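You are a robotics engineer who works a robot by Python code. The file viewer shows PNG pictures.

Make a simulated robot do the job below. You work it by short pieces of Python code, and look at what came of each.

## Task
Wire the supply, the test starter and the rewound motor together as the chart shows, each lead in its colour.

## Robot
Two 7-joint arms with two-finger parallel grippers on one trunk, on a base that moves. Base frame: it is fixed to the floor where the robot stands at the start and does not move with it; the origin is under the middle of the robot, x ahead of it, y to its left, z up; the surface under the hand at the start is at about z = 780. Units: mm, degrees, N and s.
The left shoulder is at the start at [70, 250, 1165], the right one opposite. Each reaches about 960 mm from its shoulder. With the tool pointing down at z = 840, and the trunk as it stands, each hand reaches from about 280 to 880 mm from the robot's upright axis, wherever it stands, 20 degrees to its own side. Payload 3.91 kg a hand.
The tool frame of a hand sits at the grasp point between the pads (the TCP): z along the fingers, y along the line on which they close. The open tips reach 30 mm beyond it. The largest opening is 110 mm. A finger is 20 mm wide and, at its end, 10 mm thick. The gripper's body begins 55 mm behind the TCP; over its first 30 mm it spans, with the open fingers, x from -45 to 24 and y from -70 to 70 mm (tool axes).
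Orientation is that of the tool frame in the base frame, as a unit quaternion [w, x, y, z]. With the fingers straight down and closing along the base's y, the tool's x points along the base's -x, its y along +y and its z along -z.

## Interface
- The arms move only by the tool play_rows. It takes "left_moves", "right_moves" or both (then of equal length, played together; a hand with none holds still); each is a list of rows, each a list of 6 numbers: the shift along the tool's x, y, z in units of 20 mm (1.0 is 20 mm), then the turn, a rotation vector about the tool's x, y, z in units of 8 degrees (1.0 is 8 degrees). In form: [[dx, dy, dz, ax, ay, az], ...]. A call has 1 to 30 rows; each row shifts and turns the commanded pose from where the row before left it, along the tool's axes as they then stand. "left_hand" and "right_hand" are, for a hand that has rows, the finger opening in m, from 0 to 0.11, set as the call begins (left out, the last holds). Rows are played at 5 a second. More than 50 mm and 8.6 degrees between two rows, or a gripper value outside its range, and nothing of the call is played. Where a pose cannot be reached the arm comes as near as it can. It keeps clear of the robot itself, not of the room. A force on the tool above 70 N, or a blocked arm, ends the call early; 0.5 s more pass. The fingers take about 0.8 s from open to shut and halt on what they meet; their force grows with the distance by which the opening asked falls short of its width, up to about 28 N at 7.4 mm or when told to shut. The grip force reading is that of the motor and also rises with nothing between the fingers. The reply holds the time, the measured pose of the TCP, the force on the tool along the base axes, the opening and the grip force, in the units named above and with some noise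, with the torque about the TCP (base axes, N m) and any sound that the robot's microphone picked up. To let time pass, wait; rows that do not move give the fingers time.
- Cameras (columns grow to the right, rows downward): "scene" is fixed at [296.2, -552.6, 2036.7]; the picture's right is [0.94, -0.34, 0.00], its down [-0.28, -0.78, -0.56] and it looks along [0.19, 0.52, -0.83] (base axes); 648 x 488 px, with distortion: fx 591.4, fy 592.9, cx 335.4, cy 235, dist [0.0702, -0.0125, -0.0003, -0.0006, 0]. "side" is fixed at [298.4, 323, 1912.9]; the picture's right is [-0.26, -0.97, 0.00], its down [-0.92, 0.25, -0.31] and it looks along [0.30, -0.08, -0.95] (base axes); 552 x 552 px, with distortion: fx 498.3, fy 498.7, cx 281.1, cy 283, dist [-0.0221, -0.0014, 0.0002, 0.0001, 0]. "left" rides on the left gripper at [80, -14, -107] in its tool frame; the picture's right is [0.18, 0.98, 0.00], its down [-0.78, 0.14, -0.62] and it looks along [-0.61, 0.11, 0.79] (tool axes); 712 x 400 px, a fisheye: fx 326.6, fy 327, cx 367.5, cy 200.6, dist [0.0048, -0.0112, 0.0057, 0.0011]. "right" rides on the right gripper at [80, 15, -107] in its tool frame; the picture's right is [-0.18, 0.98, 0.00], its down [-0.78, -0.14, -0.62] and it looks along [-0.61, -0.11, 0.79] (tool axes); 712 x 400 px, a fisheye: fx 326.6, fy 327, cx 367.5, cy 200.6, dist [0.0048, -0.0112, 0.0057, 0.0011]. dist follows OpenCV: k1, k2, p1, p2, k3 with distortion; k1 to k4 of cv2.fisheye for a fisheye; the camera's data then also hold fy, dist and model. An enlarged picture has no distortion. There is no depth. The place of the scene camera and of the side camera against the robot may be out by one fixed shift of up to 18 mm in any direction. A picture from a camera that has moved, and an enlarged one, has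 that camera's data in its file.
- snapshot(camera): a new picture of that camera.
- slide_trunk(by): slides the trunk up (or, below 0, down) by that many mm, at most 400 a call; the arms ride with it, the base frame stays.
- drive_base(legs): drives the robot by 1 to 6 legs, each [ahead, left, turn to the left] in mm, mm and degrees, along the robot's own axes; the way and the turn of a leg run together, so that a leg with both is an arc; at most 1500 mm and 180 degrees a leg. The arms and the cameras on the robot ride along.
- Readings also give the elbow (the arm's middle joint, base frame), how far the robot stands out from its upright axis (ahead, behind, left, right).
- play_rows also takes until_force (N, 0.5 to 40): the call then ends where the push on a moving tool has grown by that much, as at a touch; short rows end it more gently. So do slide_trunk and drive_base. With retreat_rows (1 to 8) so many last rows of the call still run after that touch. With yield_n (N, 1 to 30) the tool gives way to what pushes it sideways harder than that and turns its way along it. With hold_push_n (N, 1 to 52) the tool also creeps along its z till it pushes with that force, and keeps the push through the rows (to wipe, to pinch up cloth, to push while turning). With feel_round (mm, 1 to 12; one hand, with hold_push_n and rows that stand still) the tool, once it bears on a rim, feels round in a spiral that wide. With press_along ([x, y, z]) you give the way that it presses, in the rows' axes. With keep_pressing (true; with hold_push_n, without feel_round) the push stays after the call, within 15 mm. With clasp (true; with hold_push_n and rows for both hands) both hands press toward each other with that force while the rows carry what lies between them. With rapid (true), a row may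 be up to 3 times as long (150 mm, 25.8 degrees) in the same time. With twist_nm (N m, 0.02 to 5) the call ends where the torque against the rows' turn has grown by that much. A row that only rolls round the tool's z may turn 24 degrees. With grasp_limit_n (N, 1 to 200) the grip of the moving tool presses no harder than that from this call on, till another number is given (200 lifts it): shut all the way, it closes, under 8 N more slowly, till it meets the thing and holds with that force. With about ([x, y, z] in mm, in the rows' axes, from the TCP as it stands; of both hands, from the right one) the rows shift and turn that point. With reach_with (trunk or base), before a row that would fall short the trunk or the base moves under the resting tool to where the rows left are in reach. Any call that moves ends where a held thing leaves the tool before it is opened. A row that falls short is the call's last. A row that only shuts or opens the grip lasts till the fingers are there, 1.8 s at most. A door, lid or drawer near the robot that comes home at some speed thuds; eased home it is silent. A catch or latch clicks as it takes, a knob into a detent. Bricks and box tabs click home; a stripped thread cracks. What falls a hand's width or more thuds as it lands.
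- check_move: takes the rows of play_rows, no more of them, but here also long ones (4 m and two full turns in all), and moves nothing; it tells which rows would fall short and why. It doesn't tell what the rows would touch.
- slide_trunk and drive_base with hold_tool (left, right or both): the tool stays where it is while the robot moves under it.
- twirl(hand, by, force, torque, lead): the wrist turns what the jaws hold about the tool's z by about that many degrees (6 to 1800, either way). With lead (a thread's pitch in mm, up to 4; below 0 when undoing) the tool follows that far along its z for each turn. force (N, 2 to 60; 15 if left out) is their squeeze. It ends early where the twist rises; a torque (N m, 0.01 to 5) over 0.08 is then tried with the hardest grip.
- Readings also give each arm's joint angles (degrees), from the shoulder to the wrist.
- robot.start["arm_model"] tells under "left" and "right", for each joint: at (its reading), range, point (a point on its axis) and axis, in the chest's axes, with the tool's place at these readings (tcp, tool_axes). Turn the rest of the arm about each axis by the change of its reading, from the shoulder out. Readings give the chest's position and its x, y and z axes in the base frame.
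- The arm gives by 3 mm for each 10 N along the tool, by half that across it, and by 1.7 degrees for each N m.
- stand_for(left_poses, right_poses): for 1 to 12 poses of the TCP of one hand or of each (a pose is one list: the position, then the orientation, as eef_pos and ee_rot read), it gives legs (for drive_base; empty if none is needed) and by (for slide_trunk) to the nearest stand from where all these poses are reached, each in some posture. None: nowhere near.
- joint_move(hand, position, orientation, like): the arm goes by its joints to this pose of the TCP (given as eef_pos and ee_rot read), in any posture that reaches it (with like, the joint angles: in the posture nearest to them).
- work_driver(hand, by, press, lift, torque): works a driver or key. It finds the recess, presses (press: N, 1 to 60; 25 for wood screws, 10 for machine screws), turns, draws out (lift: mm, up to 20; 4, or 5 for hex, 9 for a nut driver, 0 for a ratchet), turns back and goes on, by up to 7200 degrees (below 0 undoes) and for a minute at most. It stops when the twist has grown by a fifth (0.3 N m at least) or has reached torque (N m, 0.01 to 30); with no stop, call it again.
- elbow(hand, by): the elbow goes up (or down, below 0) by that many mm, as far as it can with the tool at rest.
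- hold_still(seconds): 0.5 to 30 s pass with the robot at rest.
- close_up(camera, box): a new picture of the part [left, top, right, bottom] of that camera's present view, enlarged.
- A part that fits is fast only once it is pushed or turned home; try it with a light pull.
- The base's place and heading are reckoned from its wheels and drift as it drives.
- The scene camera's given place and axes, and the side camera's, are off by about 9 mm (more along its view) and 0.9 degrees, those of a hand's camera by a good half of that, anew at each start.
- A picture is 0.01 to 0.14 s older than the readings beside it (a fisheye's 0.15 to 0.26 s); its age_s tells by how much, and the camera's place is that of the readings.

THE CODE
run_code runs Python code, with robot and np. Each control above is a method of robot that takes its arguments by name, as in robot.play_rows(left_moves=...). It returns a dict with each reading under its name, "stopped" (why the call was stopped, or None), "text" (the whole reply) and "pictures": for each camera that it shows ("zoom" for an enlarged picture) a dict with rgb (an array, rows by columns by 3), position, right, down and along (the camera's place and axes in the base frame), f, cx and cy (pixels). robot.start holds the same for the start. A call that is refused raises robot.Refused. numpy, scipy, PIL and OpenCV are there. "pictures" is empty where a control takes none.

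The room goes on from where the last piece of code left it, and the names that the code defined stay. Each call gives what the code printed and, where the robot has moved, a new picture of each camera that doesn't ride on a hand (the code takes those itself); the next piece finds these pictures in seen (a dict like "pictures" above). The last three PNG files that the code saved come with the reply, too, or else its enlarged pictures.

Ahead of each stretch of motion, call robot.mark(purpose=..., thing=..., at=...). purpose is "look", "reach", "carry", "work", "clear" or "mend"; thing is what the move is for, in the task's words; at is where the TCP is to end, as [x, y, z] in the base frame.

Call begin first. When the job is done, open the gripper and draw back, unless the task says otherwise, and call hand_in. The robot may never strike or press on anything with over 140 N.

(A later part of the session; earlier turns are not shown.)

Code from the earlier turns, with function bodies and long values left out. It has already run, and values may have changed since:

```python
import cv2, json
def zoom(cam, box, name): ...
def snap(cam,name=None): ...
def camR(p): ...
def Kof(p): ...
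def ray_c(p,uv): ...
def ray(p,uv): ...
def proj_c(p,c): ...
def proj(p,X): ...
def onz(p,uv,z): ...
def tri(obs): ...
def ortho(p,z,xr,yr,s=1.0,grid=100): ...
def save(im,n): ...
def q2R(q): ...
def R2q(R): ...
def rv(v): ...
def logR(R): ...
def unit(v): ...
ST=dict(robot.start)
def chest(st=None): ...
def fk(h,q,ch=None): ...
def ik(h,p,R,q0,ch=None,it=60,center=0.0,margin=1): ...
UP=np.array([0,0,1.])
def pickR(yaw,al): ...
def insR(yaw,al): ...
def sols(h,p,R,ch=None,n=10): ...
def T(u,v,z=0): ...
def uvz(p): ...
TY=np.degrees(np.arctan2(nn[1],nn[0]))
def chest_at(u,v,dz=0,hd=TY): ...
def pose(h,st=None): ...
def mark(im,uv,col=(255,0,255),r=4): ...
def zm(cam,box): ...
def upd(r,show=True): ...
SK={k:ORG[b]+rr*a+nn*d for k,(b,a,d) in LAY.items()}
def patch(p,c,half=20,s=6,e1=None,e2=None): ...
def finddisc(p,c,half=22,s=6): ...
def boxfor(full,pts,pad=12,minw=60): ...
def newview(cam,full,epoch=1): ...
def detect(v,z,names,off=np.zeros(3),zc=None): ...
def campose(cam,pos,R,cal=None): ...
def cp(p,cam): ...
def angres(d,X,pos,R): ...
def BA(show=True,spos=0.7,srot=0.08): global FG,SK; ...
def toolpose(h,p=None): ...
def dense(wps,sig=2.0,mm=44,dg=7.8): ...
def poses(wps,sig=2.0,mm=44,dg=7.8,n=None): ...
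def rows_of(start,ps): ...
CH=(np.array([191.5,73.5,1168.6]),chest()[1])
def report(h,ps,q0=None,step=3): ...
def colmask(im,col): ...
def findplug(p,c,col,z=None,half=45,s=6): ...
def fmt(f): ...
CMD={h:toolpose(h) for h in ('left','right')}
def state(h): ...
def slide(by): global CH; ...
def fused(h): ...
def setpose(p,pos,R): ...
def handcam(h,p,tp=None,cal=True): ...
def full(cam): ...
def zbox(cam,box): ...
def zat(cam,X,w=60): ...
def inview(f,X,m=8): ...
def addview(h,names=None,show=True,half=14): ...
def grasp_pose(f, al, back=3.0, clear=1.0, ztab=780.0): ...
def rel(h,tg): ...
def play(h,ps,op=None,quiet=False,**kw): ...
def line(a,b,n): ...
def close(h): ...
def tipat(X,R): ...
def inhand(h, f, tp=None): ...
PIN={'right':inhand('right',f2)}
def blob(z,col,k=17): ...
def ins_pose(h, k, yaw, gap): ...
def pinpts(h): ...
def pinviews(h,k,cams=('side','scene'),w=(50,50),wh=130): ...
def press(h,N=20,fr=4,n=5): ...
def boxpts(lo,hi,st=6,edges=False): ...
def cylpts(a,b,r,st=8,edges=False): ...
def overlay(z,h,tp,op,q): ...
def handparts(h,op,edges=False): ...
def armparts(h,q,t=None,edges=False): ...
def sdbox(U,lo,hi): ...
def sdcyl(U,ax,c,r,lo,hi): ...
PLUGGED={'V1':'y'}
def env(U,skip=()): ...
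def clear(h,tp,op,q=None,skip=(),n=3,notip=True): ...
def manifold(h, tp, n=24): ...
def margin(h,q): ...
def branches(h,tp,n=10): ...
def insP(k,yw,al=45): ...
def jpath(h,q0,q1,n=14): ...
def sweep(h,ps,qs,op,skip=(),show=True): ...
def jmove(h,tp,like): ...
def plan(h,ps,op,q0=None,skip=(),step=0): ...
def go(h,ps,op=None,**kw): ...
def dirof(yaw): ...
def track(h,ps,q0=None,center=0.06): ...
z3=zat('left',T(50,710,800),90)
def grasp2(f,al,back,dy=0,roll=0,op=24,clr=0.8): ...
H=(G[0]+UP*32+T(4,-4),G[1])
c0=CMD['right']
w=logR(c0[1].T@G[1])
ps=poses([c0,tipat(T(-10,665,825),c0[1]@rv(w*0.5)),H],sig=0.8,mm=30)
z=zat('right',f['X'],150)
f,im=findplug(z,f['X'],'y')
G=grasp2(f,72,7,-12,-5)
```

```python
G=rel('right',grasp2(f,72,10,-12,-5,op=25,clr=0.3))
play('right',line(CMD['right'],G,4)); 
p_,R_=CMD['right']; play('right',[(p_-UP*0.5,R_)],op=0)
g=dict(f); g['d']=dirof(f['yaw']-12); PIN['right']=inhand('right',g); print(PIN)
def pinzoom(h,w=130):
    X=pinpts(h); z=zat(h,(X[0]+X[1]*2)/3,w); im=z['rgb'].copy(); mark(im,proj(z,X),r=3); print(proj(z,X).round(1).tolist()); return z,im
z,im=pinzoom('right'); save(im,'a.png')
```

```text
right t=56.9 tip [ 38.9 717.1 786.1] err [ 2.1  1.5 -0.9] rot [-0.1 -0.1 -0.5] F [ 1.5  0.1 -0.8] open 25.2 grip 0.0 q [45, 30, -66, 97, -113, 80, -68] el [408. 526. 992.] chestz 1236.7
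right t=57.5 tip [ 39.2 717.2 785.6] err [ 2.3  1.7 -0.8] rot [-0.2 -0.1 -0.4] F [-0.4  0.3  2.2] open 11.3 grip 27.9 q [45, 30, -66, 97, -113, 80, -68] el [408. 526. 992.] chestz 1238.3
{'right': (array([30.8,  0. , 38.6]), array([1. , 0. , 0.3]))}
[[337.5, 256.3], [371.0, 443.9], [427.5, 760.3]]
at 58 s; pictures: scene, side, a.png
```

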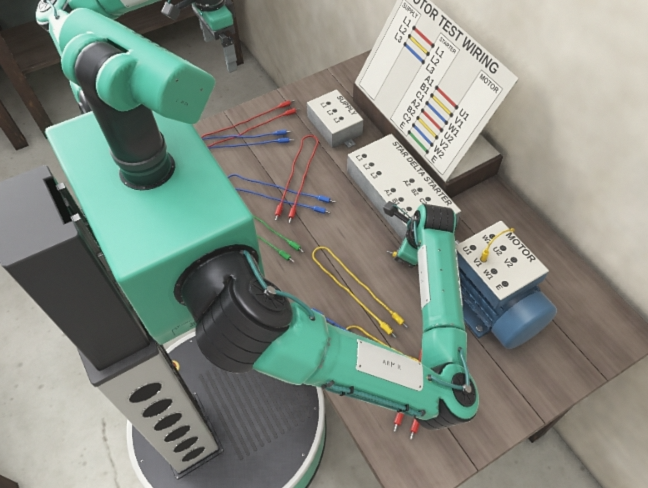

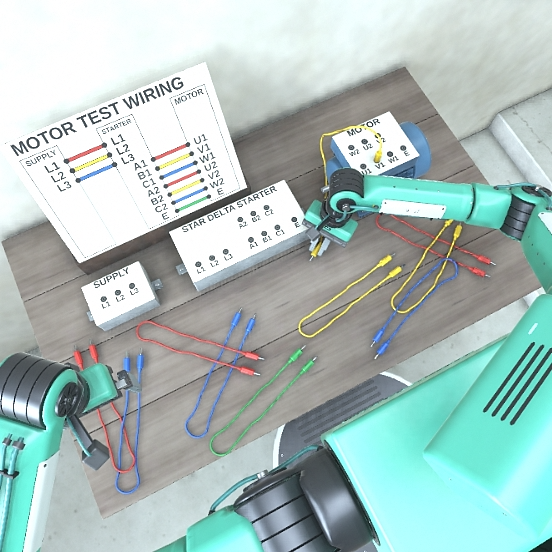

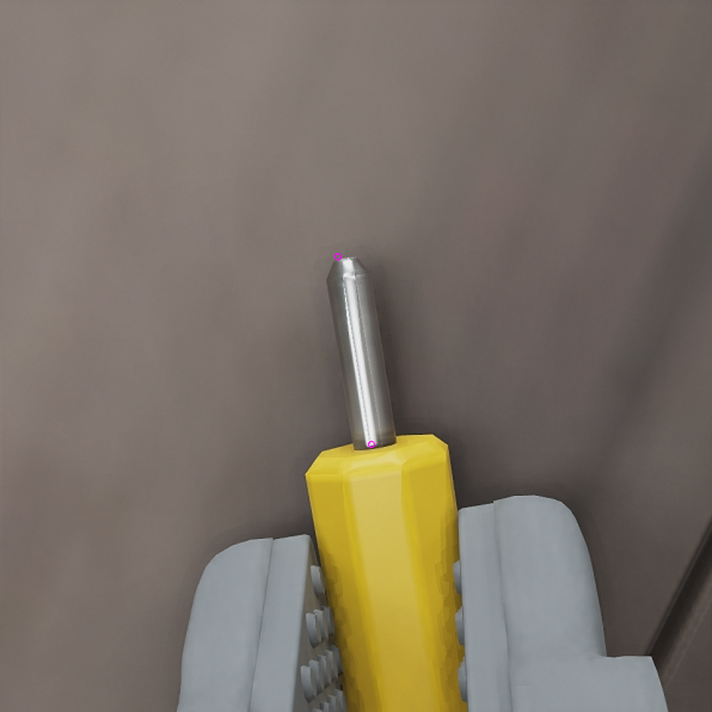

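```python
Hv=ins_pose('right','B1',TY+30,25); c0=CMD['right']; w=logR(c0[1].T@Hv[1])
ps=poses([c0,(c0[0]+UP*60+T(0,-15),c0[1]),tipat(T(10,715,930),c0[1]@rv(w*0.4)),(Hv[0]+UP*45+T(15,-20),c0[1]@rv(w*0.9)),Hv],sig=1.0,mm=36)
q=plan('right',ps,12); I=ins_pose('right','B1',TY+30,-16); plan('right',line(Hv,I,3),12,q); print(clear('right',I,12,track('right',line(Hv,I,3),q)[-1][0],n=8))
```

```text
right 18 rows; end q [ 107.   -8. -146.  111. -163.   70.  -38.] elbow [ 154.  650. 1335.] min margin 1 max err 69.2 clear [(15.2, 'fin1', 'sta', 0), (23.3, 'fin1', 'sta', 1), (33.6, 'tip1', 'sta', 2)]
right 3 rows; end q [ 101.   -8. -146.  107. -163.   70.  -40.] elbow [ 155.  659. 1295.] min margin 1 max err 70.5 clear [(5.9, 'tip-1', 'sta', 2), (11.4, 'tip-1', 'sta', 1), (26.4, 'tip-1', 'sta', 0)]
[(5.9, 'tip-1', 'sta'), (5.9, 'tip1', 'sta'), (11.3, 'fin-1', 'sta'), (11.3, 'fin1', 'sta'), (19.2, 'rail', 'sta'), (27.2, 'cam', 'table'), (32.1, 'body', 'sta'), (43.5, 'brk', 'table')]
at 58 s; pictures: none, as the robot has not moved
```

```python
for yw in (40,50,55,60,70):
    Hv=ins_pose('right','B1',TY+yw,25); w=logR(c0[1].T@Hv[1])
    ps=poses([c0,(c0[0]+UP*60+T(0,-15),c0[1]),tipat(T(10,715,930),c0[1]@rv(w*0.4)),(Hv[0]+UP*45+T(15,-20),c0[1]@rv(w*0.9)),Hv],sig=1.0,mm=36)
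    print(yw); q=plan('right',ps,12); I=ins_pose('right','B1',TY+yw,-16); q=plan('right',line(Hv,I,3),12,q); print([c for c in clear('right',I,12,q,n=9) if c[1][:3] not in('tip','fin')])
```

```text
40
right 19 rows; end q [  16.   18.  -41.  110. -163.   37. -171.] elbow [330. 388. 869.] min margin 1 max err 50.7 clear [(15.2, 'fin1', 'sta', 0), (16.9, 'elbow', 'table', 15), (17.3, 'elbow', 'table', 18)]
right 3 rows; end q [  15.   19.  -43.  105. -163.   31. -171.] elbow [336. 381. 869.] min margin 1 max err 9.4 clear [(5.9, 'tip-1', 'sta', 2), (11.4, 'tip-1', 'sta', 1), (19.3, 'elbow', 'table', 0)]
[(18.4, 'rail', 'sta'), (21.4, 'elbow', 'table'), (25.5, 'body', 'sta'), (27.2, 'cam', 'table'), (43.5, 'brk', 'table')]
50
right 20 rows; end q [  34.   32.  -63.  108. -163.   26. -151.] elbow [416. 472. 951.] min margin 1 max err 0.0 clear [(15.1, 'fin1', 'sta', 0), (23.0, 'fin1', 'sta', 1), (33.5, 'tip1', 'sta', 2)]
right 3 rows; end q [  30.   30.  -61.  103. -163.   22. -156.] elbow [405. 453. 932.] min margin 1 max err 0.0 clear [(5.9, 'tip-1', 'sta', 2), (11.4, 'tip-1', 'sta', 1), (26.4, 'tip-1', 'sta', 0)]
[(18.4, 'rail', 'sta'), (24.8, 'body', 'sta'), (27.2, 'cam', 'table'), (43.5, 'brk', 'table'), (48.3, 'flange', 'sta')]
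55
right 20 rows; end q [  44.   35.  -74.  106. -163.   19. -144.] elbow [438. 507. 998.] min margin 1 max err 0.0 clear [(15.2, 'fin1', 'sta', 0), (23.3, 'fin1', 'sta', 1), (33.5, 'tip1', 'sta', 2)]
right 3 rows; end q [  39.   34.  -72.  102. -163.   15. -148.] elbow [427. 490. 974.] min margin 1 max err 0.0 clear [(5.9, 'tip-1', 'sta', 2), (11.4, 'tip-1', 'sta', 1), (26.4, 'tip-1', 'sta', 0)]
[(18.4, 'rail', 'sta'), (24.8, 'body', 'sta'), (27.2, 'cam', 'table'), (43.4, 'flange', 'sta'), (43.5, 'brk', 'table')]
60
right 21 rows; end q [  53.   37.  -84.  104. -162.   12. -138.] elbow [ 447.  534. 1039.] min margin 1 max err 0.0 clear [(15.1, 'fin1', 'sta', 0), (22.9, 'fin1', 'sta', 1), (30.6, 'wrist', 'term', 20)]
right 3 rows; end q [  48.   35.  -82.  100. -162.    9. -143.] elbow [ 437.  520. 1012.] min margin 2 max err 0.0 clear [(5.9, 'tip-1', 'sta', 2), (11.4, 'tip-1', 'sta', 1), (24.8, 'wrist', 'term', 0)]
[(18.4, 'rail', 'sta'), (24.8, 'body', 'sta'), (25.0, 'wrist', 'term'), (27.2, 'cam', 'table'), (39.7, 'flange', 'sta')]
70
right 21 rows; end q [  68.   36. -102.   99. -138.   -3. -155.] elbow [ 444.  576. 1110.] min margin 17 max err 0.0 clear [(0.5, 'wrist', 'term', 20), (11.7, 'wrist', 'term', 19), (15.2, 'fin1', 'sta', 0)]
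right 3 rows; end q [  64.   35. -102.   95. -140.   -6. -156.] elbow [ 435.  572. 1086.] min margin 16 max err 0.0 clear [(-7.0, 'wrist', 'term', 0), (-7.0, 'wrist', 'term', 1), (-7.0, 'wrist', 'term', 2)]
[(-7.0, 'wrist', 'term'), (6.6, 'fore', 'term'), (18.4, 'rail', 'sta'), (19.5, 'wrist', 'mot'), (24.8, 'body', 'sta')]
at 58 s; pictures: none, as the robot has not moved
```

```python
yw=62; Hv=ins_pose('right','B1',TY+yw,25); w=logR(c0[1].T@Hv[1])
ps=poses([c0,(c0[0]+UP*60+T(0,-15),c0[1]),tipat(T(0,715,925),c0[1]@rv(w*0.4)),(Hv[0]+UP*40+T(5,-20),c0[1]@rv(w*0.9)),Hv],sig=1.0,mm=36)
q=plan('right',ps,12); I=ins_pose('right','B1',TY+yw,-16); q=plan('right',line(Hv,I,3),12,q); print([c for c in clear('right',I,12,q,n=9) if c[1][:3] not in('tip','fin')])
robot.mark(purpose='carry',thing='yellow lead, second plug to starter B1',at=I[0].tolist())
go('right',ps)
def pinviews(h,k,cams=('side','scene'),w=(50,50),wh=150,sc=0.7):
    X=pinpts(h); Z={}; ims=[]
    for c,ww in list(zip(cams,w))+[(h,wh)]:
        z=zat(c,[X[0],SK[k]] if c==h else [X[1],SK[k]],ww); Z[c]=z; im=z['rgb'].copy(); mark(im,proj(z,np.vstack([X,SK[k]])),r=4)
        ims.append(np.pad(im,((0,712-im.shape[0]),(0,0),(0,0))))
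    save(cv2.resize(np.hstack(ims),None,fx=sc,fy=sc,interpolation=cv2.INTER_AREA),'a.png'); return Z
Z=pinviews('right','B1')
```

```text
right 21 rows; end q [  56.   37.  -87.  103. -161.    9. -139.] elbow [ 449.  541. 1051.] min margin 3 max err 0.0 clear [(15.1, 'fin1', 'sta', 0), (23.0, 'fin1', 'sta', 1), (25.1, 'wrist', 'term', 20)]
right 3 rows; end q [  51.   36.  -86.   99. -161.    6. -143.] elbow [ 439.  530. 1025.] min margin 3 max err 0.0 clear [(5.9, 'tip-1', 'sta', 2), (11.4, 'tip-1', 'sta', 1), (17.5, 'wrist', 'term', 0)]
[(17.7, 'wrist', 'term'), (18.4, 'rail', 'sta'), (24.8, 'body', 'sta'), (27.2, 'cam', 'table'), (34.7, 'fore', 'term')]
right t=62.1 tip [-64.8 792.6 903.6] err [ 0.7  2.  -1.9] rot [ 0.1 -0.2 -0.1] F [ 0.3 -0.2 -1.3] open 11.3 grip 28.0 q [54, 37, -85, 103, -154, 9, -147] el [ 448.  533. 1039.] chestz 1238.8
at 62 s; pictures: scene, side, a.png
```

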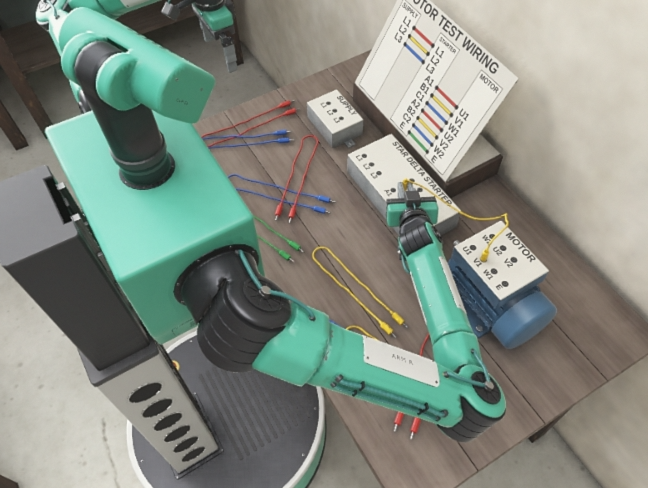

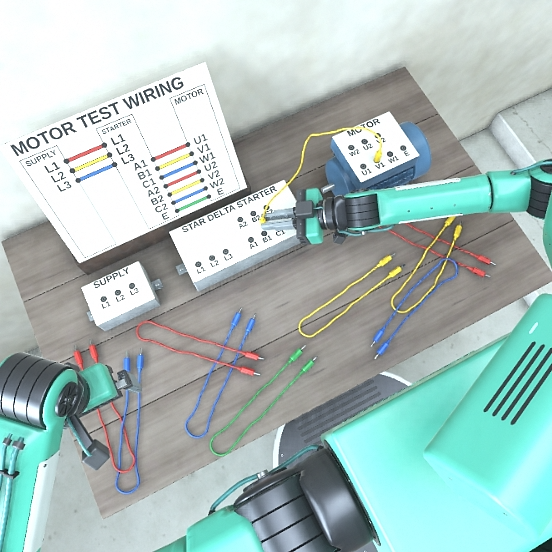

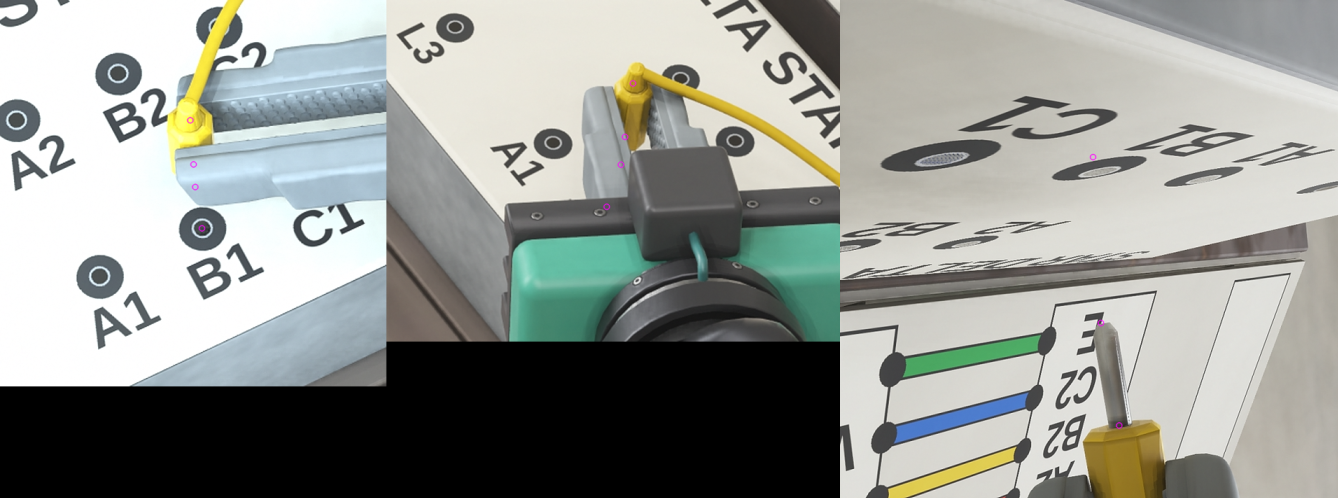

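```python
tg=rel('right',ins_pose('right','B1',TY+yw,5))
play('right',line(CMD['right'],tg,3))
robot.mark(purpose='work',thing='yellow plug into starter B1',at=(tg[0]-UP*20).tolist())
def press(h,N=20,fr=4,n=3):
    d=CMD[h][1].T@(-UP)
    r=upd(robot.play_rows(**{h+'_moves':[[0]*6]*n},hold_push_n=N,feel_round=fr,press_along=d.round(4).tolist()),False)
    print('STOP',r['stopped'],{k:v for k,v in r.items() if ('went' in k or k=='heard' or k==h+'_mean force')}); print(state(h)); CMD[h]=fused(h)[:2]; return r
r=press('right',N=18); print('pin-socket',uvz(pinpts('right')[0]-SK['B1']))
Z=pinviews('right','B1')
```

```text
right t=63.4 tip [-65.7 788.8 884.9] err [ 0.1  1.6 -2.8] rot [-0.  -0.1 -0.2] F [0.8 0.1 1.1] open 11.3 grip 28.1 q [51, 36, -84, 102, -155, 8, -148] el [ 444.  528. 1033.] chestz 1238.8
STOP None {'right_mean force': [-0.59, -0.1, 6.92], 'the right tool went since the first touch': [-0.2, -1.3, -5.2]}
right t=81.6 tip [-65.1 788.5 866.8] err [  1.1   1.7 -21.4] rot [ 1.  -0.7  1.1] F [-2.1 -0.8  6.5] open 11.3 grip 28.1 q [50, 36, -85, 98, -155, 4, -150] el [ 439.  527. 1022.] chestz 1238.5
pin-socket [ -0.8  -1.  -13.7]
at 82 s; pictures: scene, side, a.png
```

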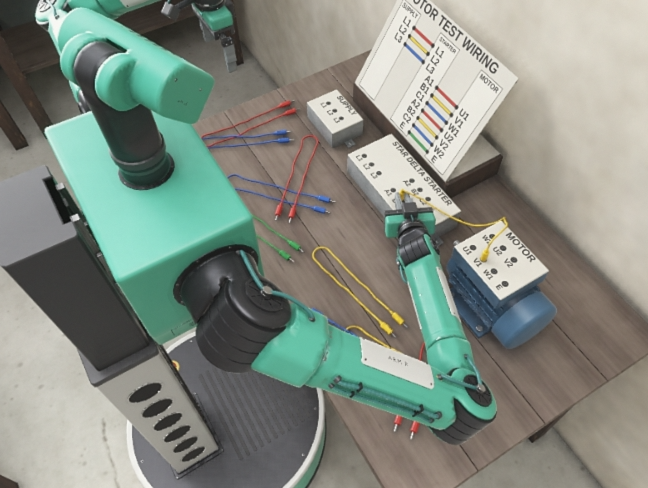

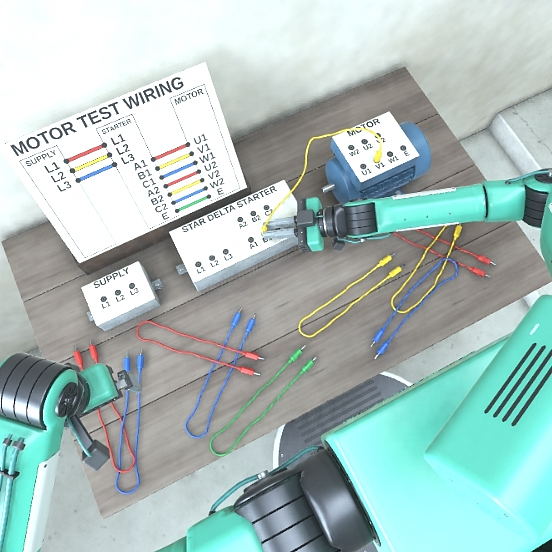

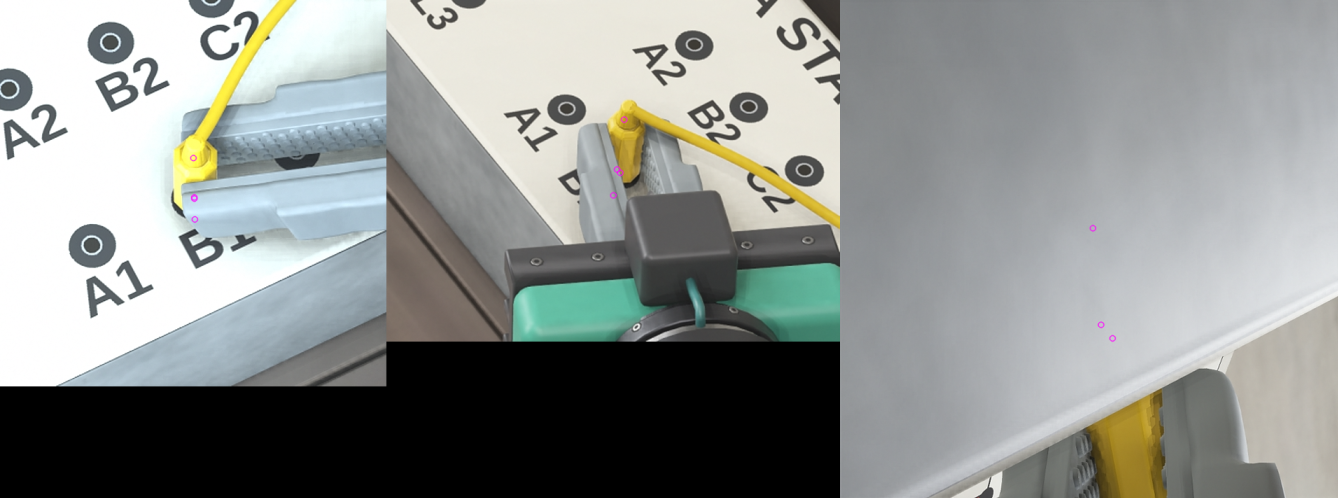

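```python
def push(h,N=20,n=5):
    d=CMD[h][1].T@(-UP)
    r=upd(robot.play_rows(**{h+'_moves':[[0]*6]*n},hold_push_n=N,press_along=d.round(4).tolist()),False)
    print('STOP',r['stopped'],{k:v for k,v in r.items() if k not in robot.start and k!='pictures' and 'joints allow' not in k}); print(state(h)); CMD[h]=fused(h)[:2]; return r
r=push('right'); print('pin-socket',uvz(pinpts('right')[0]-SK['B1']))
```

```text
STOP None {'left_mean force': [-0.04, 0.03, 0.24], 'right_mean force': [-0.58, -0.18, 15.6], 'heard': 'snap'}
right t=82.8 tip [-65.8 788.  865.7] err [ 0.1 -0.9 -1.3] rot [ 0.6 -0.2  0.3] F [ 1.3 -0.3 19.4] open 11.3 grip 27.6 q [50, 36, -85, 98, -156, 3, -150] el [ 441.  522. 1018.] chestz 1237.5
pin-socket [ -1.3  -0.5 -14.8]
at 83 s; pictures: scene, side
```

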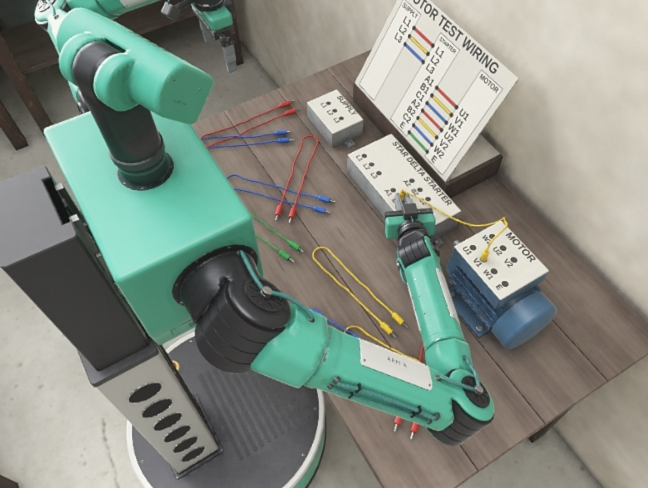

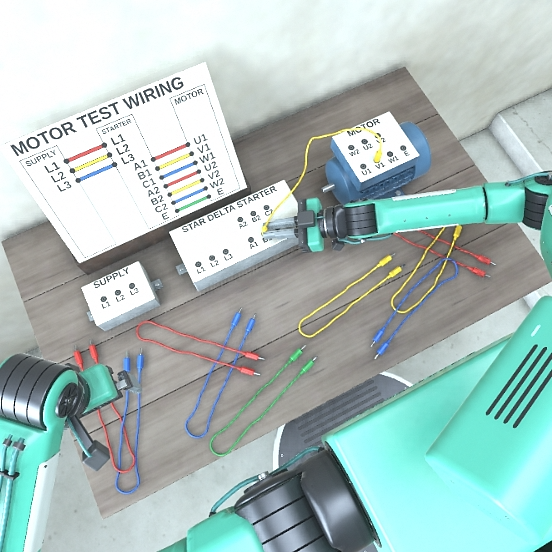

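```python
PLUGGED['B1']='y'
def release(h,k,op=22,unload=2.5):
    p,R=CMD[h]; robot.mark(purpose='clear',thing=f'plug in socket {k}',at=(p-R[:,2]*50).tolist())
    r=upd(robot.play_rows(**{h+'_moves':rows_of(CMD[h],[(p+UP*unload,R)]),h+'_hand':op/1000}),False)
    CMD[h]=fused(h)[:2]; print(state(h),r.get('heard'))
release('right','B1',op=24)
def seeplug(u,v,col,cams=('side',),w=60):
    out=[];ims=[]
    for c in cams:
        f,im=findplug(zat(c,T(u,v,786),w),T(u,v),col); print(c,fmt(f)); out.append(f); ims.append(im)
    return out[0]
fR=seeplug(-213,562,'r',('side','scene'))
def parkR(): R=pickR(TY+105,50); return tipat(T(330,520,990),R)
c0=CMD['right']; P=parkR(); w=logR(c0[1].T@P[1])
wr=[c0,(c0[0]-c0[1][:,2]*30+UP*8+T(0,-3),c0[1]),(c0[0]+T(40,-100,70),c0[1]@rv(w*0.15)),tipat(T(160,580,1000),c0[1]@rv(w*0.7)),P]
psR=poses(wr,sig=0.8); plan('right',psR,24,skip=('B1',))
G=grasp_pose(fR,45,back=5); H=(G[0]-G[1][:,2]*20+UP*30,G[1]); l0=CMD['left']
psL=poses([l0,(H[0]+UP*110-G[1][:,2]*30,H[1]),H],sig=1.5); q=plan('left',psL,24); q=plan('left',line(H,G,3),24,q)
for yw in (-15,0,15):
    I=insP('A2',yw); plan('left',poses([G,(G[0]+UP*100,G[1]),(I[0]+UP*70,I[1]),I]),12,q)
```

```text
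right t=83.7 tip [-63.8 788.2 858.9] err [ 0.2 -1.2 -0.3] rot [-0. -0.  0.] F [-1.4  2.2  3.9] open 24.4 grip 0.0 q [50, 36, -86, 98, -155, 3, -150] el [ 439.  528. 1025.] chestz 1238.3 None
side uvz [-213.1  561.7  786.5] yaw -122.2 w 13.3 l 29.4
scene uvz [-212.5  561.4  786.5] yaw -121.5 w 13.5 l 32.5
right 23 rows; end q [ 29. 101. -49. 126. -50.  64. -94.] elbow [ 616.  247. 1297.] min margin 2 max err 0.0 clear [(9.0, 'tip-1', 'sta', 0), (25.0, 'tip-1', 'sta', 1), (39.8, 'tip-1', 'sta', 2)]
left 13 rows; end q [-65. 146.  16. 117. 163. -33.  48.] elbow [-497.  583. 1360.] min margin 1 max err 41.8 clear [(82.6, 'rail', 'sta', 12), (89.6, 'rail', 'sta', 11), (107.0, 'rail', 'sta', 10)]
left 3 rows; end q [-65. 146.  14. 120. 163. -26.  46.] elbow [-497.  583. 1359.] min margin 1 max err 78.2 clear [(47.7, 'dbox', 'table', 2), (53.6, 'dbox', 'table', 1), (69.7, 'dbox', 'table', 0)]
left 18 rows; end q [-65. 146.  35. 117.  24. -27. 111.] elbow [-492.  585. 1364.] min margin 1 max err 118.3 clear [(12.4, 'tip-1', 'sta', 17), (28.8, 'fin-1', 'pB1', 16), (45.0, 'fin-1', 'pB1', 15)]
left 17 rows; end q [-65. 146.  37. 118.  31. -34. 116.] elbow [-491.  585. 1364.] min margin 1 max err 135.7 clear [(12.4, 'tip-1', 'sta', 16), (26.5, 'fin-1', 'pB1', 15), (45.6, 'fin-1', 'pB1', 14)]
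left 17 rows; end q [-65. 146.  39. 119.  39. -40. 122.] elbow [-491.  585. 1365.] min margin 1 max err 155.1 clear [(12.4, 'tip-1', 'sta', 16), (28.2, 'fin-1', 'pB1', 15), (44.9, 'tip-1', 'pB1', 12)]
at 84 s; pictures: scene, side, 221_zoom.png, 222_zoom.png
```

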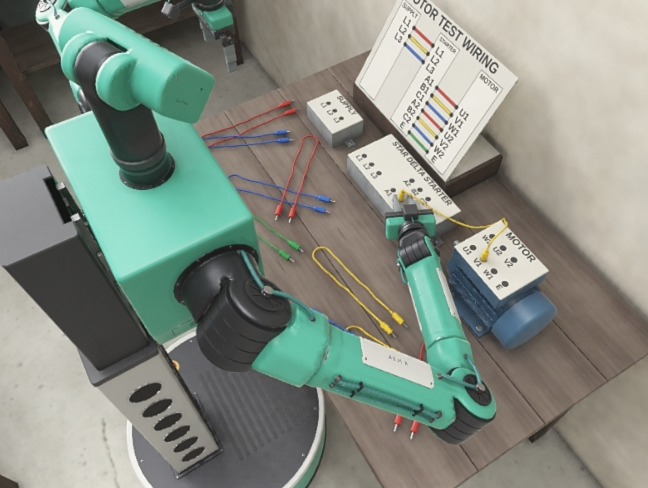

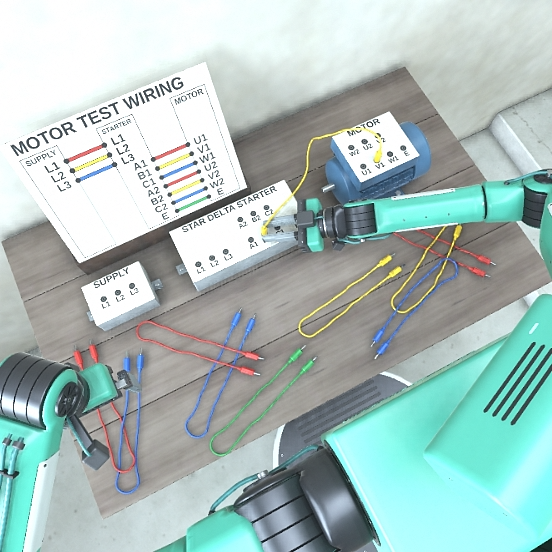

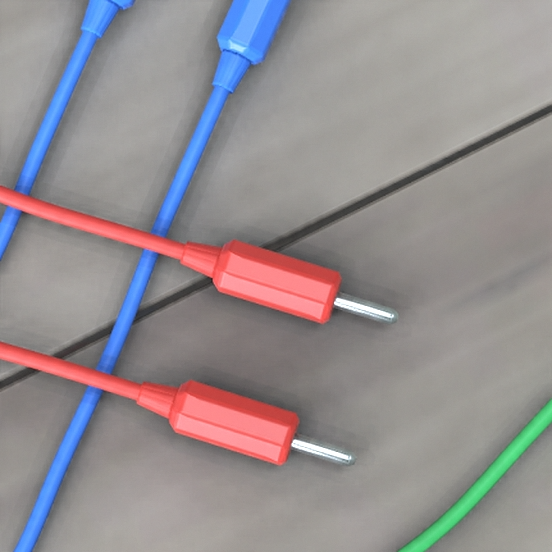

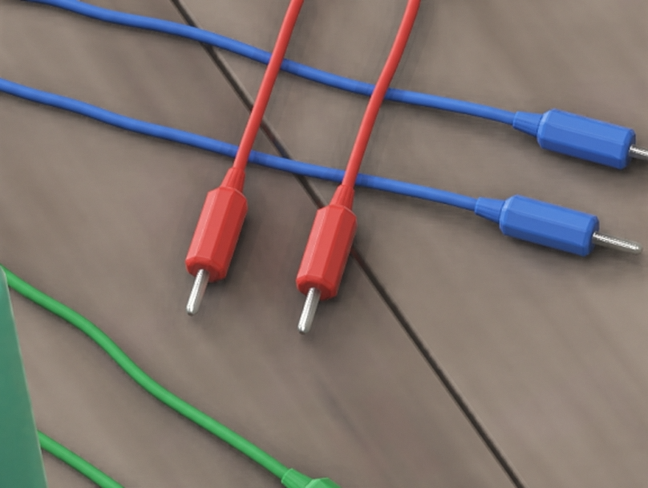

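```python
for tipp,yw_,al in [((300,520,930),105,45),((320,560,950),90,45),((340,590,950),70,50),((300,540,960),70,45)]:
    P=tipat(T(*tipp),pickR(TY+yw_,al)); w=logR(c0[1].T@P[1])
    wr=[c0,(c0[0]+UP*6,c0[1]),(c0[0]-c0[1][:,2]*30+UP*14+T(0,-3),c0[1]),(c0[0]+T(40,-100,70),c0[1]@rv(w*0.15)),tipat(T(160,600,980),c0[1]@rv(w*0.7)),P]
    psR=poses(wr,sig=0.6); plan('right',psR,24,skip=('B1',))
Hh=(H[0]+UP*90-G[1][:,2]*20,H[1])
for sc,q,el in branches('left',Hh,8)[:4]: print(q.round(),el.round(),round(margin('left',q)))
```

```text
right 23 rows; end q [ 29.  93. -57. 124. -53.  59. -96.] elbow [ 622.  273. 1246.] min margin 7 max err 0.0 clear [(12.6, 'tip1', 'sta', 0), (28.6, 'tip-1', 'sta', 1), (41.0, 'tip-1', 'sta', 2)]
right 24 rows; end q [ 16.  98. -44. 122. -45.  50. -92.] elbow [ 619.  268. 1283.] min margin 4 max err 0.0 clear [(12.6, 'tip1', 'sta', 0), (28.5, 'tip-1', 'sta', 1), (40.3, 'tip-1', 'sta', 2)]
right 25 rows; end q [-26.  57.  27. 125. -85.  79. -52.] elbow [ 562.  191. 1040.] min margin 1 max err 18.7 clear [(12.7, 'tip1', 'sta', 0), (28.7, 'tip-1', 'sta', 1), (40.1, 'tip-1', 'sta', 2)]
right 25 rows; end q [-44.  58.  36. 134. -80.  67. -53.] elbow [ 567.  138. 1081.] min margin 1 max err 11.0 clear [(12.7, 'tip1', 'sta', 0), (28.7, 'tip-1', 'sta', 1), (40.0, 'tip-1', 'sta', 2)]
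[  90.   61. -114.  115.  128.  -67.   83.] [-618.  483. 1229.] 29
[  93.   60. -117.  115.  -50.   66.  -99.] [-616.  486. 1238.] 29
at 84 s; pictures: none, as the robot has not moved
```

```python
P=tipat(T(400,630,950),pickR(TY+85,45)); w=logR(c0[1].T@P[1])
wr=[c0,(c0[0]+UP*8,c0[1]),(c0[0]-c0[1][:,2]*30+UP*16+T(0,-3),c0[1]),(c0[0]+T(50,-100,70),c0[1]@rv(w*0.3)),tipat(T(150,630,960),c0[1]@rv(w*0.9)),P]
psR=poses(wr,sig=0.6); plan('right',psR,24,skip=('B1',))
qH=branches('left',Hh,6); qL,e=ik('left',Hh[0],Hh[1],[70,60,-100,112,120,-72,85],CH); print(qL,e)
jp=jpath('left',ST['left_joint angles'],qL,8); print([uvz(t+R[:,2]*30).round().tolist() for (t,R),q in jp]); sweep('left',[a for a,b in jp],[b for a,b in jp],110)
q=plan('left',poses([Hh,H,G]),24,qL)
for yw in (-15,0,15):
    I=insP('A2',yw); plan('left',poses([G,(G[0]+UP*100,G[1]),(I[0]+UP*70,I[1]),I]),12,q)
```

```text
right 28 rows; end q [ -9.  96. -17. 105. -39.  58. -97.] elbow [ 619.  292. 1272.] min margin 10 max err 0.0 clear [(13.5, 'tip1', 'sta', 0), (27.0, 'tip-1', 'sta', 1), (31.1, 'tip-1', 'sta', 2)]
[ 75.8  62.7 -95.7 115.2 122.5 -73.2  87.3] 0.0405409523384979
[[-462.0, 539.0, 1115.0], [-424.0, 553.0, 1082.0], [-382.0, 564.0, 1054.0], [-337.0, 573.0, 1031.0], [-296.0, 577.0, 1009.0], [-262.0, 579.0, 988.0], [-239.0, 579.0, 964.0], [-232.0, 580.0, 936.0]]
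clear [(144.2, 'fin-1', 'sta', 7), (174.8, 'tip-1', 'sta', 6), (202.3, 'tip-1', 'sta', 5)]
left 6 rows; end q [  61.   55. -100.  106.  114.  -62.   80.] elbow [-594.  486. 1116.] min margin 29 max err 0.0 clear [(47.7, 'dbox', 'table', 5), (60.9, 'dbox', 'table', 4), (83.2, 'rail', 'sta', 3)]
left 18 rows; end q [  75.   33. -104.  106.   23.  -59.   83.] elbow [-478.  604. 1139.] min margin 28 max err 0.0 clear [(12.4, 'tip-1', 'sta', 17), (28.8, 'fin-1', 'pB1', 16), (45.0, 'fin-1', 'pB1', 15)]
left 17 rows; end q [  79.   26. -109.  104.   25.  -71.  100.] elbow [-438.  629. 1157.] min margin 27 max err 0.0 clear [(12.4, 'tip-1', 'sta', 16), (26.5, 'fin-1', 'pB1', 15), (45.6, 'fin-1', 'pB1', 14)]
left 17 rows; end q [  82.   20. -112.  100.   32.  -81.  113.] elbow [-394.  649. 1173.] min margin 27 max err 0.0 clear [(12.4, 'tip-1', 'sta', 16), (28.2, 'fin-1', 'pB1', 15), (44.9, 'tip-1', 'pB1', 12)]
at 84 s; pictures: none, as the robot has not moved
```

```python
psR=poses(wr[:4],sig=0.6); q=plan('right',psR,24,skip=('B1',))
P=tipat(T(400,620,930),pickR(TY+85,45)); qP,e=ik('right',P[0],P[1],[50,65,-75,105,-70,60,-95],CH); print(qP,e,uvz(fk('right',qP,CH)[2][3]))
jp=jpath('right',q,qP,8); print([uvz(t+R[:,2]*30).round().tolist() for (t,R),q in jp]); c=sweep('right',[a for a,b in jp],[b for a,b in jp],24)
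assert c>15
robot.mark(purpose='clear',thing='plug in socket B1',at=P[0].tolist())
go('right',psR); jmove('right',P,qP)
robot.mark(purpose='reach',thing='red lead in front of the starter, nearer plug',at=G[0].tolist())
jmove('left',Hh,qL)
addview('left'); snap('left','a.png')
z=zat('left',fR['X'],100); f,im=findplug(z,fR['X'],'r'); print(fmt(f))
```

```text
right 9 rows; end q [  29.   42.  -58.  127. -149.   42. -117.] elbow [478. 423. 971.] min margin 10 max err 0.0 clear [(13.5, 'tip1', 'sta', 0), (27.0, 'tip-1', 'sta', 1), (31.1, 'tip-1', 'sta', 2)]
[ 46.2  91.9 -70.6 105.5 -45.1  59.7 -94.5] 0.03542559877319856 [ 621.6  274.9 1237.1]
[[-10.0, 692.0, 923.0], [50.0, 689.0, 874.0], [117.0, 680.0, 842.0], [184.0, 667.0, 829.0], [247.0, 652.0, 833.0], [303.0, 637.0, 852.0], [354.0, 627.0, 885.0], [400.0, 620.0, 930.0]]
clear [(46.2, 'rail', 'term', 4), (52.6, 'rail', 'term', 3), (58.1, 'rail', 'term', 5)]
right t=85.9 tip [ -9.8 689.9 922.9] err [-0.1 -1.8 -0.4] rot [-0.3 -0.  -0.2] F [ 0.6  0.5 -0.3] open 24.4 grip 0.0 q [30, 43, -60, 127, -150, 41, -115] el [483. 424. 977.] chestz 1239.1
right t=89.5 tip [398.4 619.8 929.8] err [-1.6 -0.  -0.1] rot [-0.3  0.1  0.2] F [0.5 0.3 0.5] open 24.4 grip 0.1 q [40, 92, -64, 106, -45, 60, -95] el [ 623.  274. 1238.] chestz 1238.0
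left t=94.1 tip [-232.1  580.3  935.6] err [-0.3  0.3 -0.9] rot [-0.2 -0.  -0.2] F [-0.2  1.  -0.6] open 110.1 grip 0.1 q [73, 63, -93, 115, 122, -74, 87] el [-623.  463. 1175.] chestz 1236.0
left {'L2': [-0.1, -2.7], 'L3': [-0.1, -2.6], 'A1': [0.0, -2.5], 'C1': [0.2, -2.2], 'E': [0.4, -2.1], 'A2': [-0.0, -2.2], 'B2': [0.1, -2.1], 'C2': [0.2, -1.9]}
uvz [-214.8  561.4  786.5] yaw -121.8 w 12.7 l 36.1
at 94 s; pictures: scene, side, a.png
```

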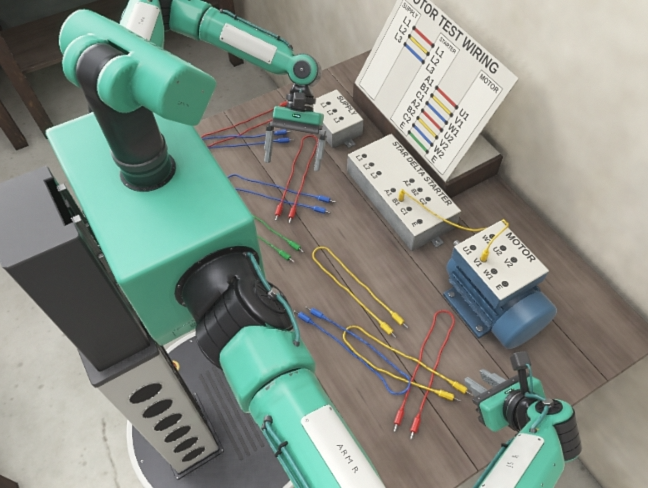

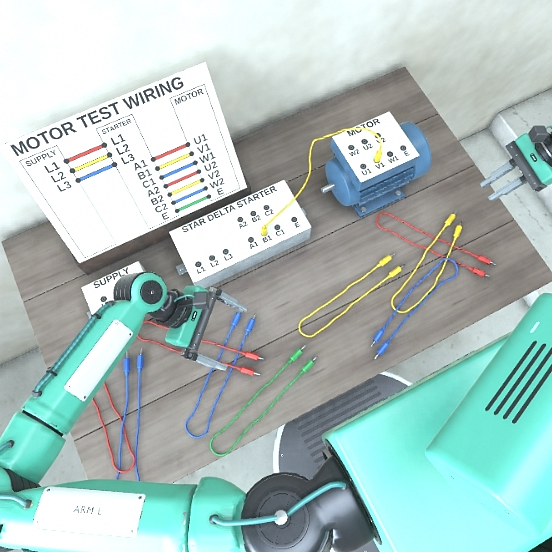

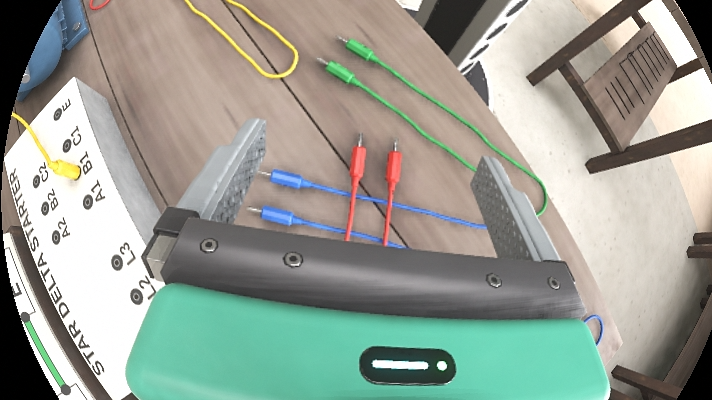

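```python
BA(show=4,spos=1.0,srot=0.15)
fR=seeplug(-213,562,'r',('side',))
G=grasp_pose(fR,45,back=5); H=(G[0]-G[1][:,2]*12+UP*22,G[1])
play('left',poses([CMD['left'],H],mm=30),op=24)
z=zat('left',fR['X'],150); f,im=findplug(z,fR['X'],'r'); print(fmt(f)); save(np.hstack([im,cv2.resize(z['rgb'],(540,540))]),'a.png')
```

```text
side [3.35, -5.77, 10.06, -0.16, 0.26, 0.07]
scene [11.14, 0.94, 23.16, -0.27, -0.35, -0.22]
left [-3.45, 1.48, -5.59, -0.84, -0.17, 0.01]
right [0.78, 0.35, 8.51, 0.21, -0.44, 0.04]
('right', 7, 0.03, [0.33, 0.02, -0.08, 0.0, -0.05, 0.08])
('right', 4, 0.04, [0.19, 0.41, -1.08, -0.01, 0.06, -0.01])
('right', 4, 0.11, [0.28, 0.67, -0.34, 0.06, 0.11, -0.08])
('left', 8, 0.05, [1.38, -0.14, 0.2, 0.04, -0.03, -0.06])
fingers [0.11, 0.16, 0.17, 0.04, 0.09, 0.18, 0.07, 0.11, 0.21, 0.15, 0.1] [ 0.8 30.   9.8]
{'sL1': [-451.6, 816.6, 839.0], 'sL2': [-417.6, 816.4, 839.0], 'sL3': [-383.7, 816.1, 839.0], 'L1': [-230.2, 789.8, 849.5], 'L2': [-196.2, 789.5, 849.5], 'L3': [-162.3, 789.3, 849.5], 'A1': [-98.4, 788.9, 849.5], 'B1': [-64.5, 788.6, 849.5], 'C1': [-30.5, 788.4, 849.5], 'E': [13.5, 788.1, 849.5], 'A2': [-98.0, 845.7, 849.5], 'B2': [-64.0, 845.5, 849.5], 'C2': [-30.1, 845.3, 849.5], 'U1': [180.1, 788.8, 954.5], 'V1': [214.1, 788.6, 954.5], 'W1': [248.1, 788.3, 954.5], 'mE': [282.1, 788.0, 954.5], 'W2': [180.5, 841.7, 954.5], 'U2': [214.5, 841.5, 954.5], 'V2': [248.5, 841.2, 954.5]}
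{}
side uvz [-212.7  560.5  786.5] yaw -122.5 w 13.3 l 29.5
left t=95.8 tip [-219.6  563.5  818.8] err [-2.2 -1.5  0.3] rot [ 0.2  0.  -0.2] F [ 0.2 -1.2  0.5] open 23.9 grip 0.0 q [62, 57, -97, 108, 114, -65, 81] el [-603.  476. 1125.] chestz 1241.0
uvz [-213.   558.1  786.5] yaw -121.9 w 12.9 l 29.7
at 96 s; pictures: scene, side, a.png
```

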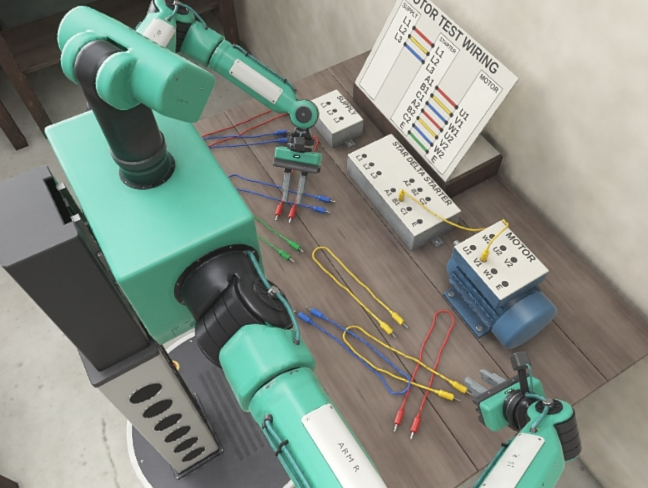

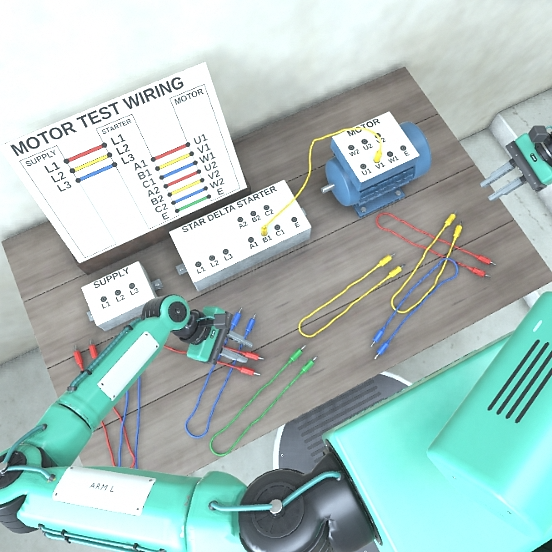

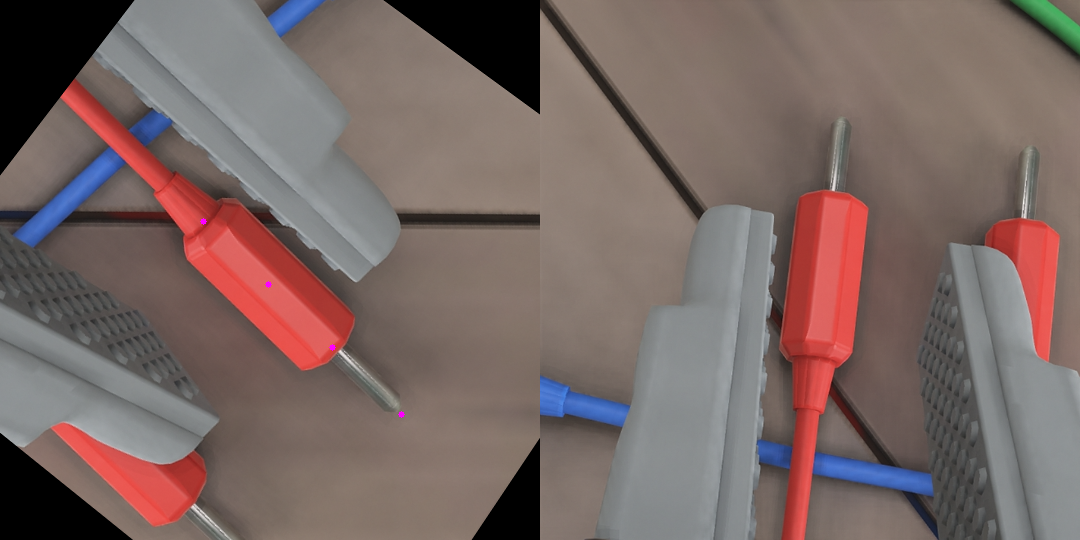

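```python
def pick(h,f,al=45,back=5,clr=0.6,G=None):
    G=rel(h,G or grasp_pose(f,al,back=back,clear=clr))
    play(h,line(CMD[h],G,3)); Fz=ST[h+'_ft_force'][2]
    p,R=CMD[h]; play(h,[(p+UP*(0.3*max(Fz-1,0)),R)],op=0)
    PIN[h]=inhand(h,f); print('pin',PIN[h][0])
    z,im=pinzoom(h); save(cv2.resize(im,None,fx=0.6,fy=0.6,interpolation=cv2.INTER_AREA),'a.png'); return z
zp=pick('left',f)
def carry_path(h,k,yw,gap=22,lift=70,via=(),over=50):
    Hv=ins_pose(h,k,TY+yw,gap); c0=CMD[h]; w=logR(c0[1].T@Hv[1]); n=len(via)
    wps=[c0,(c0[0]+UP*lift,c0[1]@rv(w*0.05))]+[tipat(v,c0[1]@rv(w*(0.1+0.8*(i+1)/(n+1)))) for i,v in enumerate(via)]+[(Hv[0]+UP*over+T(0,-25),c0[1]@rv(w*0.95)),Hv]
    ps=poses(wps,sig=1.0,mm=40); q=plan(h,ps,12); I=ins_pose(h,k,TY+yw,-16); qi=track(h,line(Hv,I,3),q)[-1][0]; print('  seated',qi.round(),clear(h,I,22,qi,n=4)); return ps,I
ps,I=carry_path('left','A2',-15,via=[T(-170,660,940)])
```

```text
left t=96.7 tip [-210.5  556.9  788.4] err [-1.6 -0.6  1. ] rot [ 0.1  0.1 -0.3] F [-0.  -0.2  0.4] open 23.8 grip 0.1 q [59, 55, -98, 106, 112, -62, 81] el [-594.  479. 1112.] chestz 1241.0
STOP None {'left_mean force': [0.45, 0.09, 1.63], 'right_mean force': [0.18, -0.08, -0.09]}
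left t=97.3 tip [-210.2  557.1  788.4] err [-1.3 -0.4  1. ] rot [ 0.1  0.1 -0.3] F [2.5 0.7 0.3] open 11.6 grip 27.9 q [59, 55, -98, 106, 112, -62, 81] el [-596.  480. 1106.] chestz 1241.0
pin [19.2  0.  51.3]
[[367.9, 287.3], [348.8, 435.8], [311.8, 723.0]]
left 17 rows; end q [  76.   34. -102.  109.   26.  -61.   81.] elbow [-485.  603. 1151.] min margin 19 max err 0.0 clear [(34.8, 'fin-1', 'pB1', 16), (38.6, 'fin-1', 'pB1', 15), (48.4, 'tip-1', 'pB1', 14)]
  seated [  72.   33. -102.  106.   22.  -59.   82.] [(6.0, 'tip-1', 'sta'), (6.0, 'tip1', 'sta'), (16.6, 'fin-1', 'pB1'), (18.7, 'fin-1', 'sta')]
at 97 s; pictures: scene, side, a.png
```

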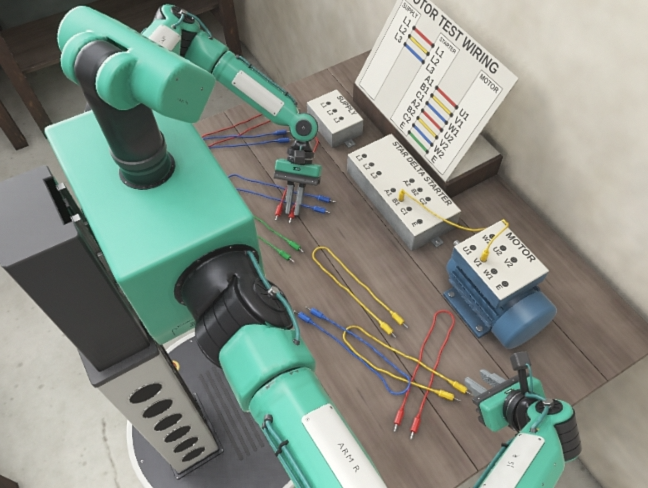

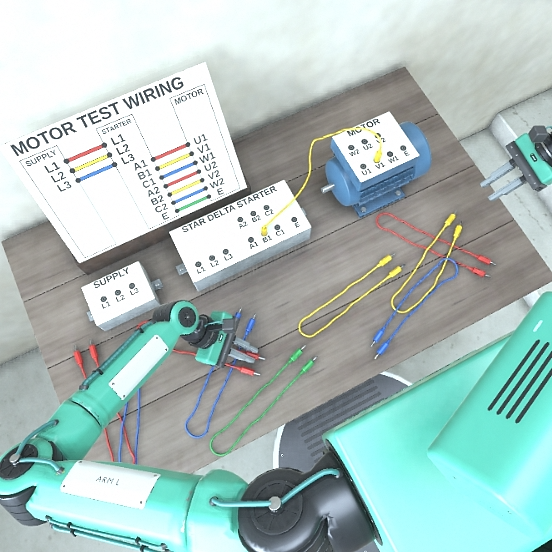

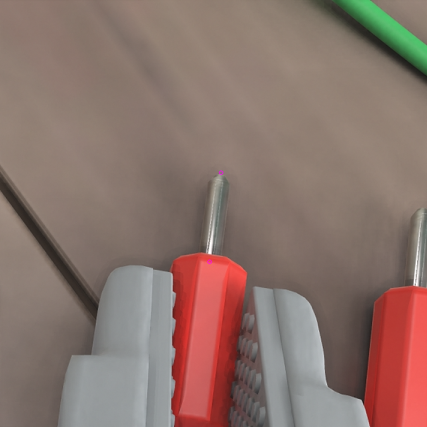

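```python
robot.mark(purpose='carry',thing='red lead, first plug to starter A2',at=I[0].tolist())
go('left',ps)
def aimview(h,k,w=170,sc=0.75):
    X=pinpts(h); z=zat(h,[X[1],SK[k]],w); im=z['rgb'].copy(); mark(im,proj(z,np.vstack([X,SK[k]])),r=4)
    b=finddisc(z,SK[k],half=14); print('pin px',proj(z,X[:2]).round(1).tolist(),'socket',None if b is None else (uvz(b[0]-SK[k]).round(2).tolist(),round(b[2],2)))
    z2=zat('scene',[X[1],SK[k]],50); i2=z2['rgb'].copy(); mark(i2,proj(z2,np.vstack([X,SK[k]])),r=4)
    save(cv2.resize(np.hstack([im,np.pad(i2,((0,224),(0,0),(0,0)))]),None,fx=sc,fy=sc,interpolation=cv2.INTER_AREA),'a.png'); return z,b,z2
z,b,z2=aimview('left','A2'); v=addview('left')
```

```text
left t=101.3 tip [-97.2 845.  900.1] err [1.2 0.8 0.1] rot [ 0.1  0.1 -0.1] F [-0.6 -0.6 -0.4] open 11.6 grip 28.2 q [80, 34, -105, 109, 27, -60, 84] el [-483.  607. 1165.] chestz 1236.6
pin px [[343.3, 416.7], [329.6, 522.5]] socket ([0.28, -0.29, -0.0], np.float64(14.16))
left {'L1': [0.3, -0.3], 'L2': [0.3, -0.3], 'L3': [0.3, -0.3], 'C1': [0.1, -0.5], 'E': [-0.1, -0.6], 'A2': [0.3, -0.3], 'B2': [0.3, -0.4]}
at 105 s; pictures: scene, side, a.png
```

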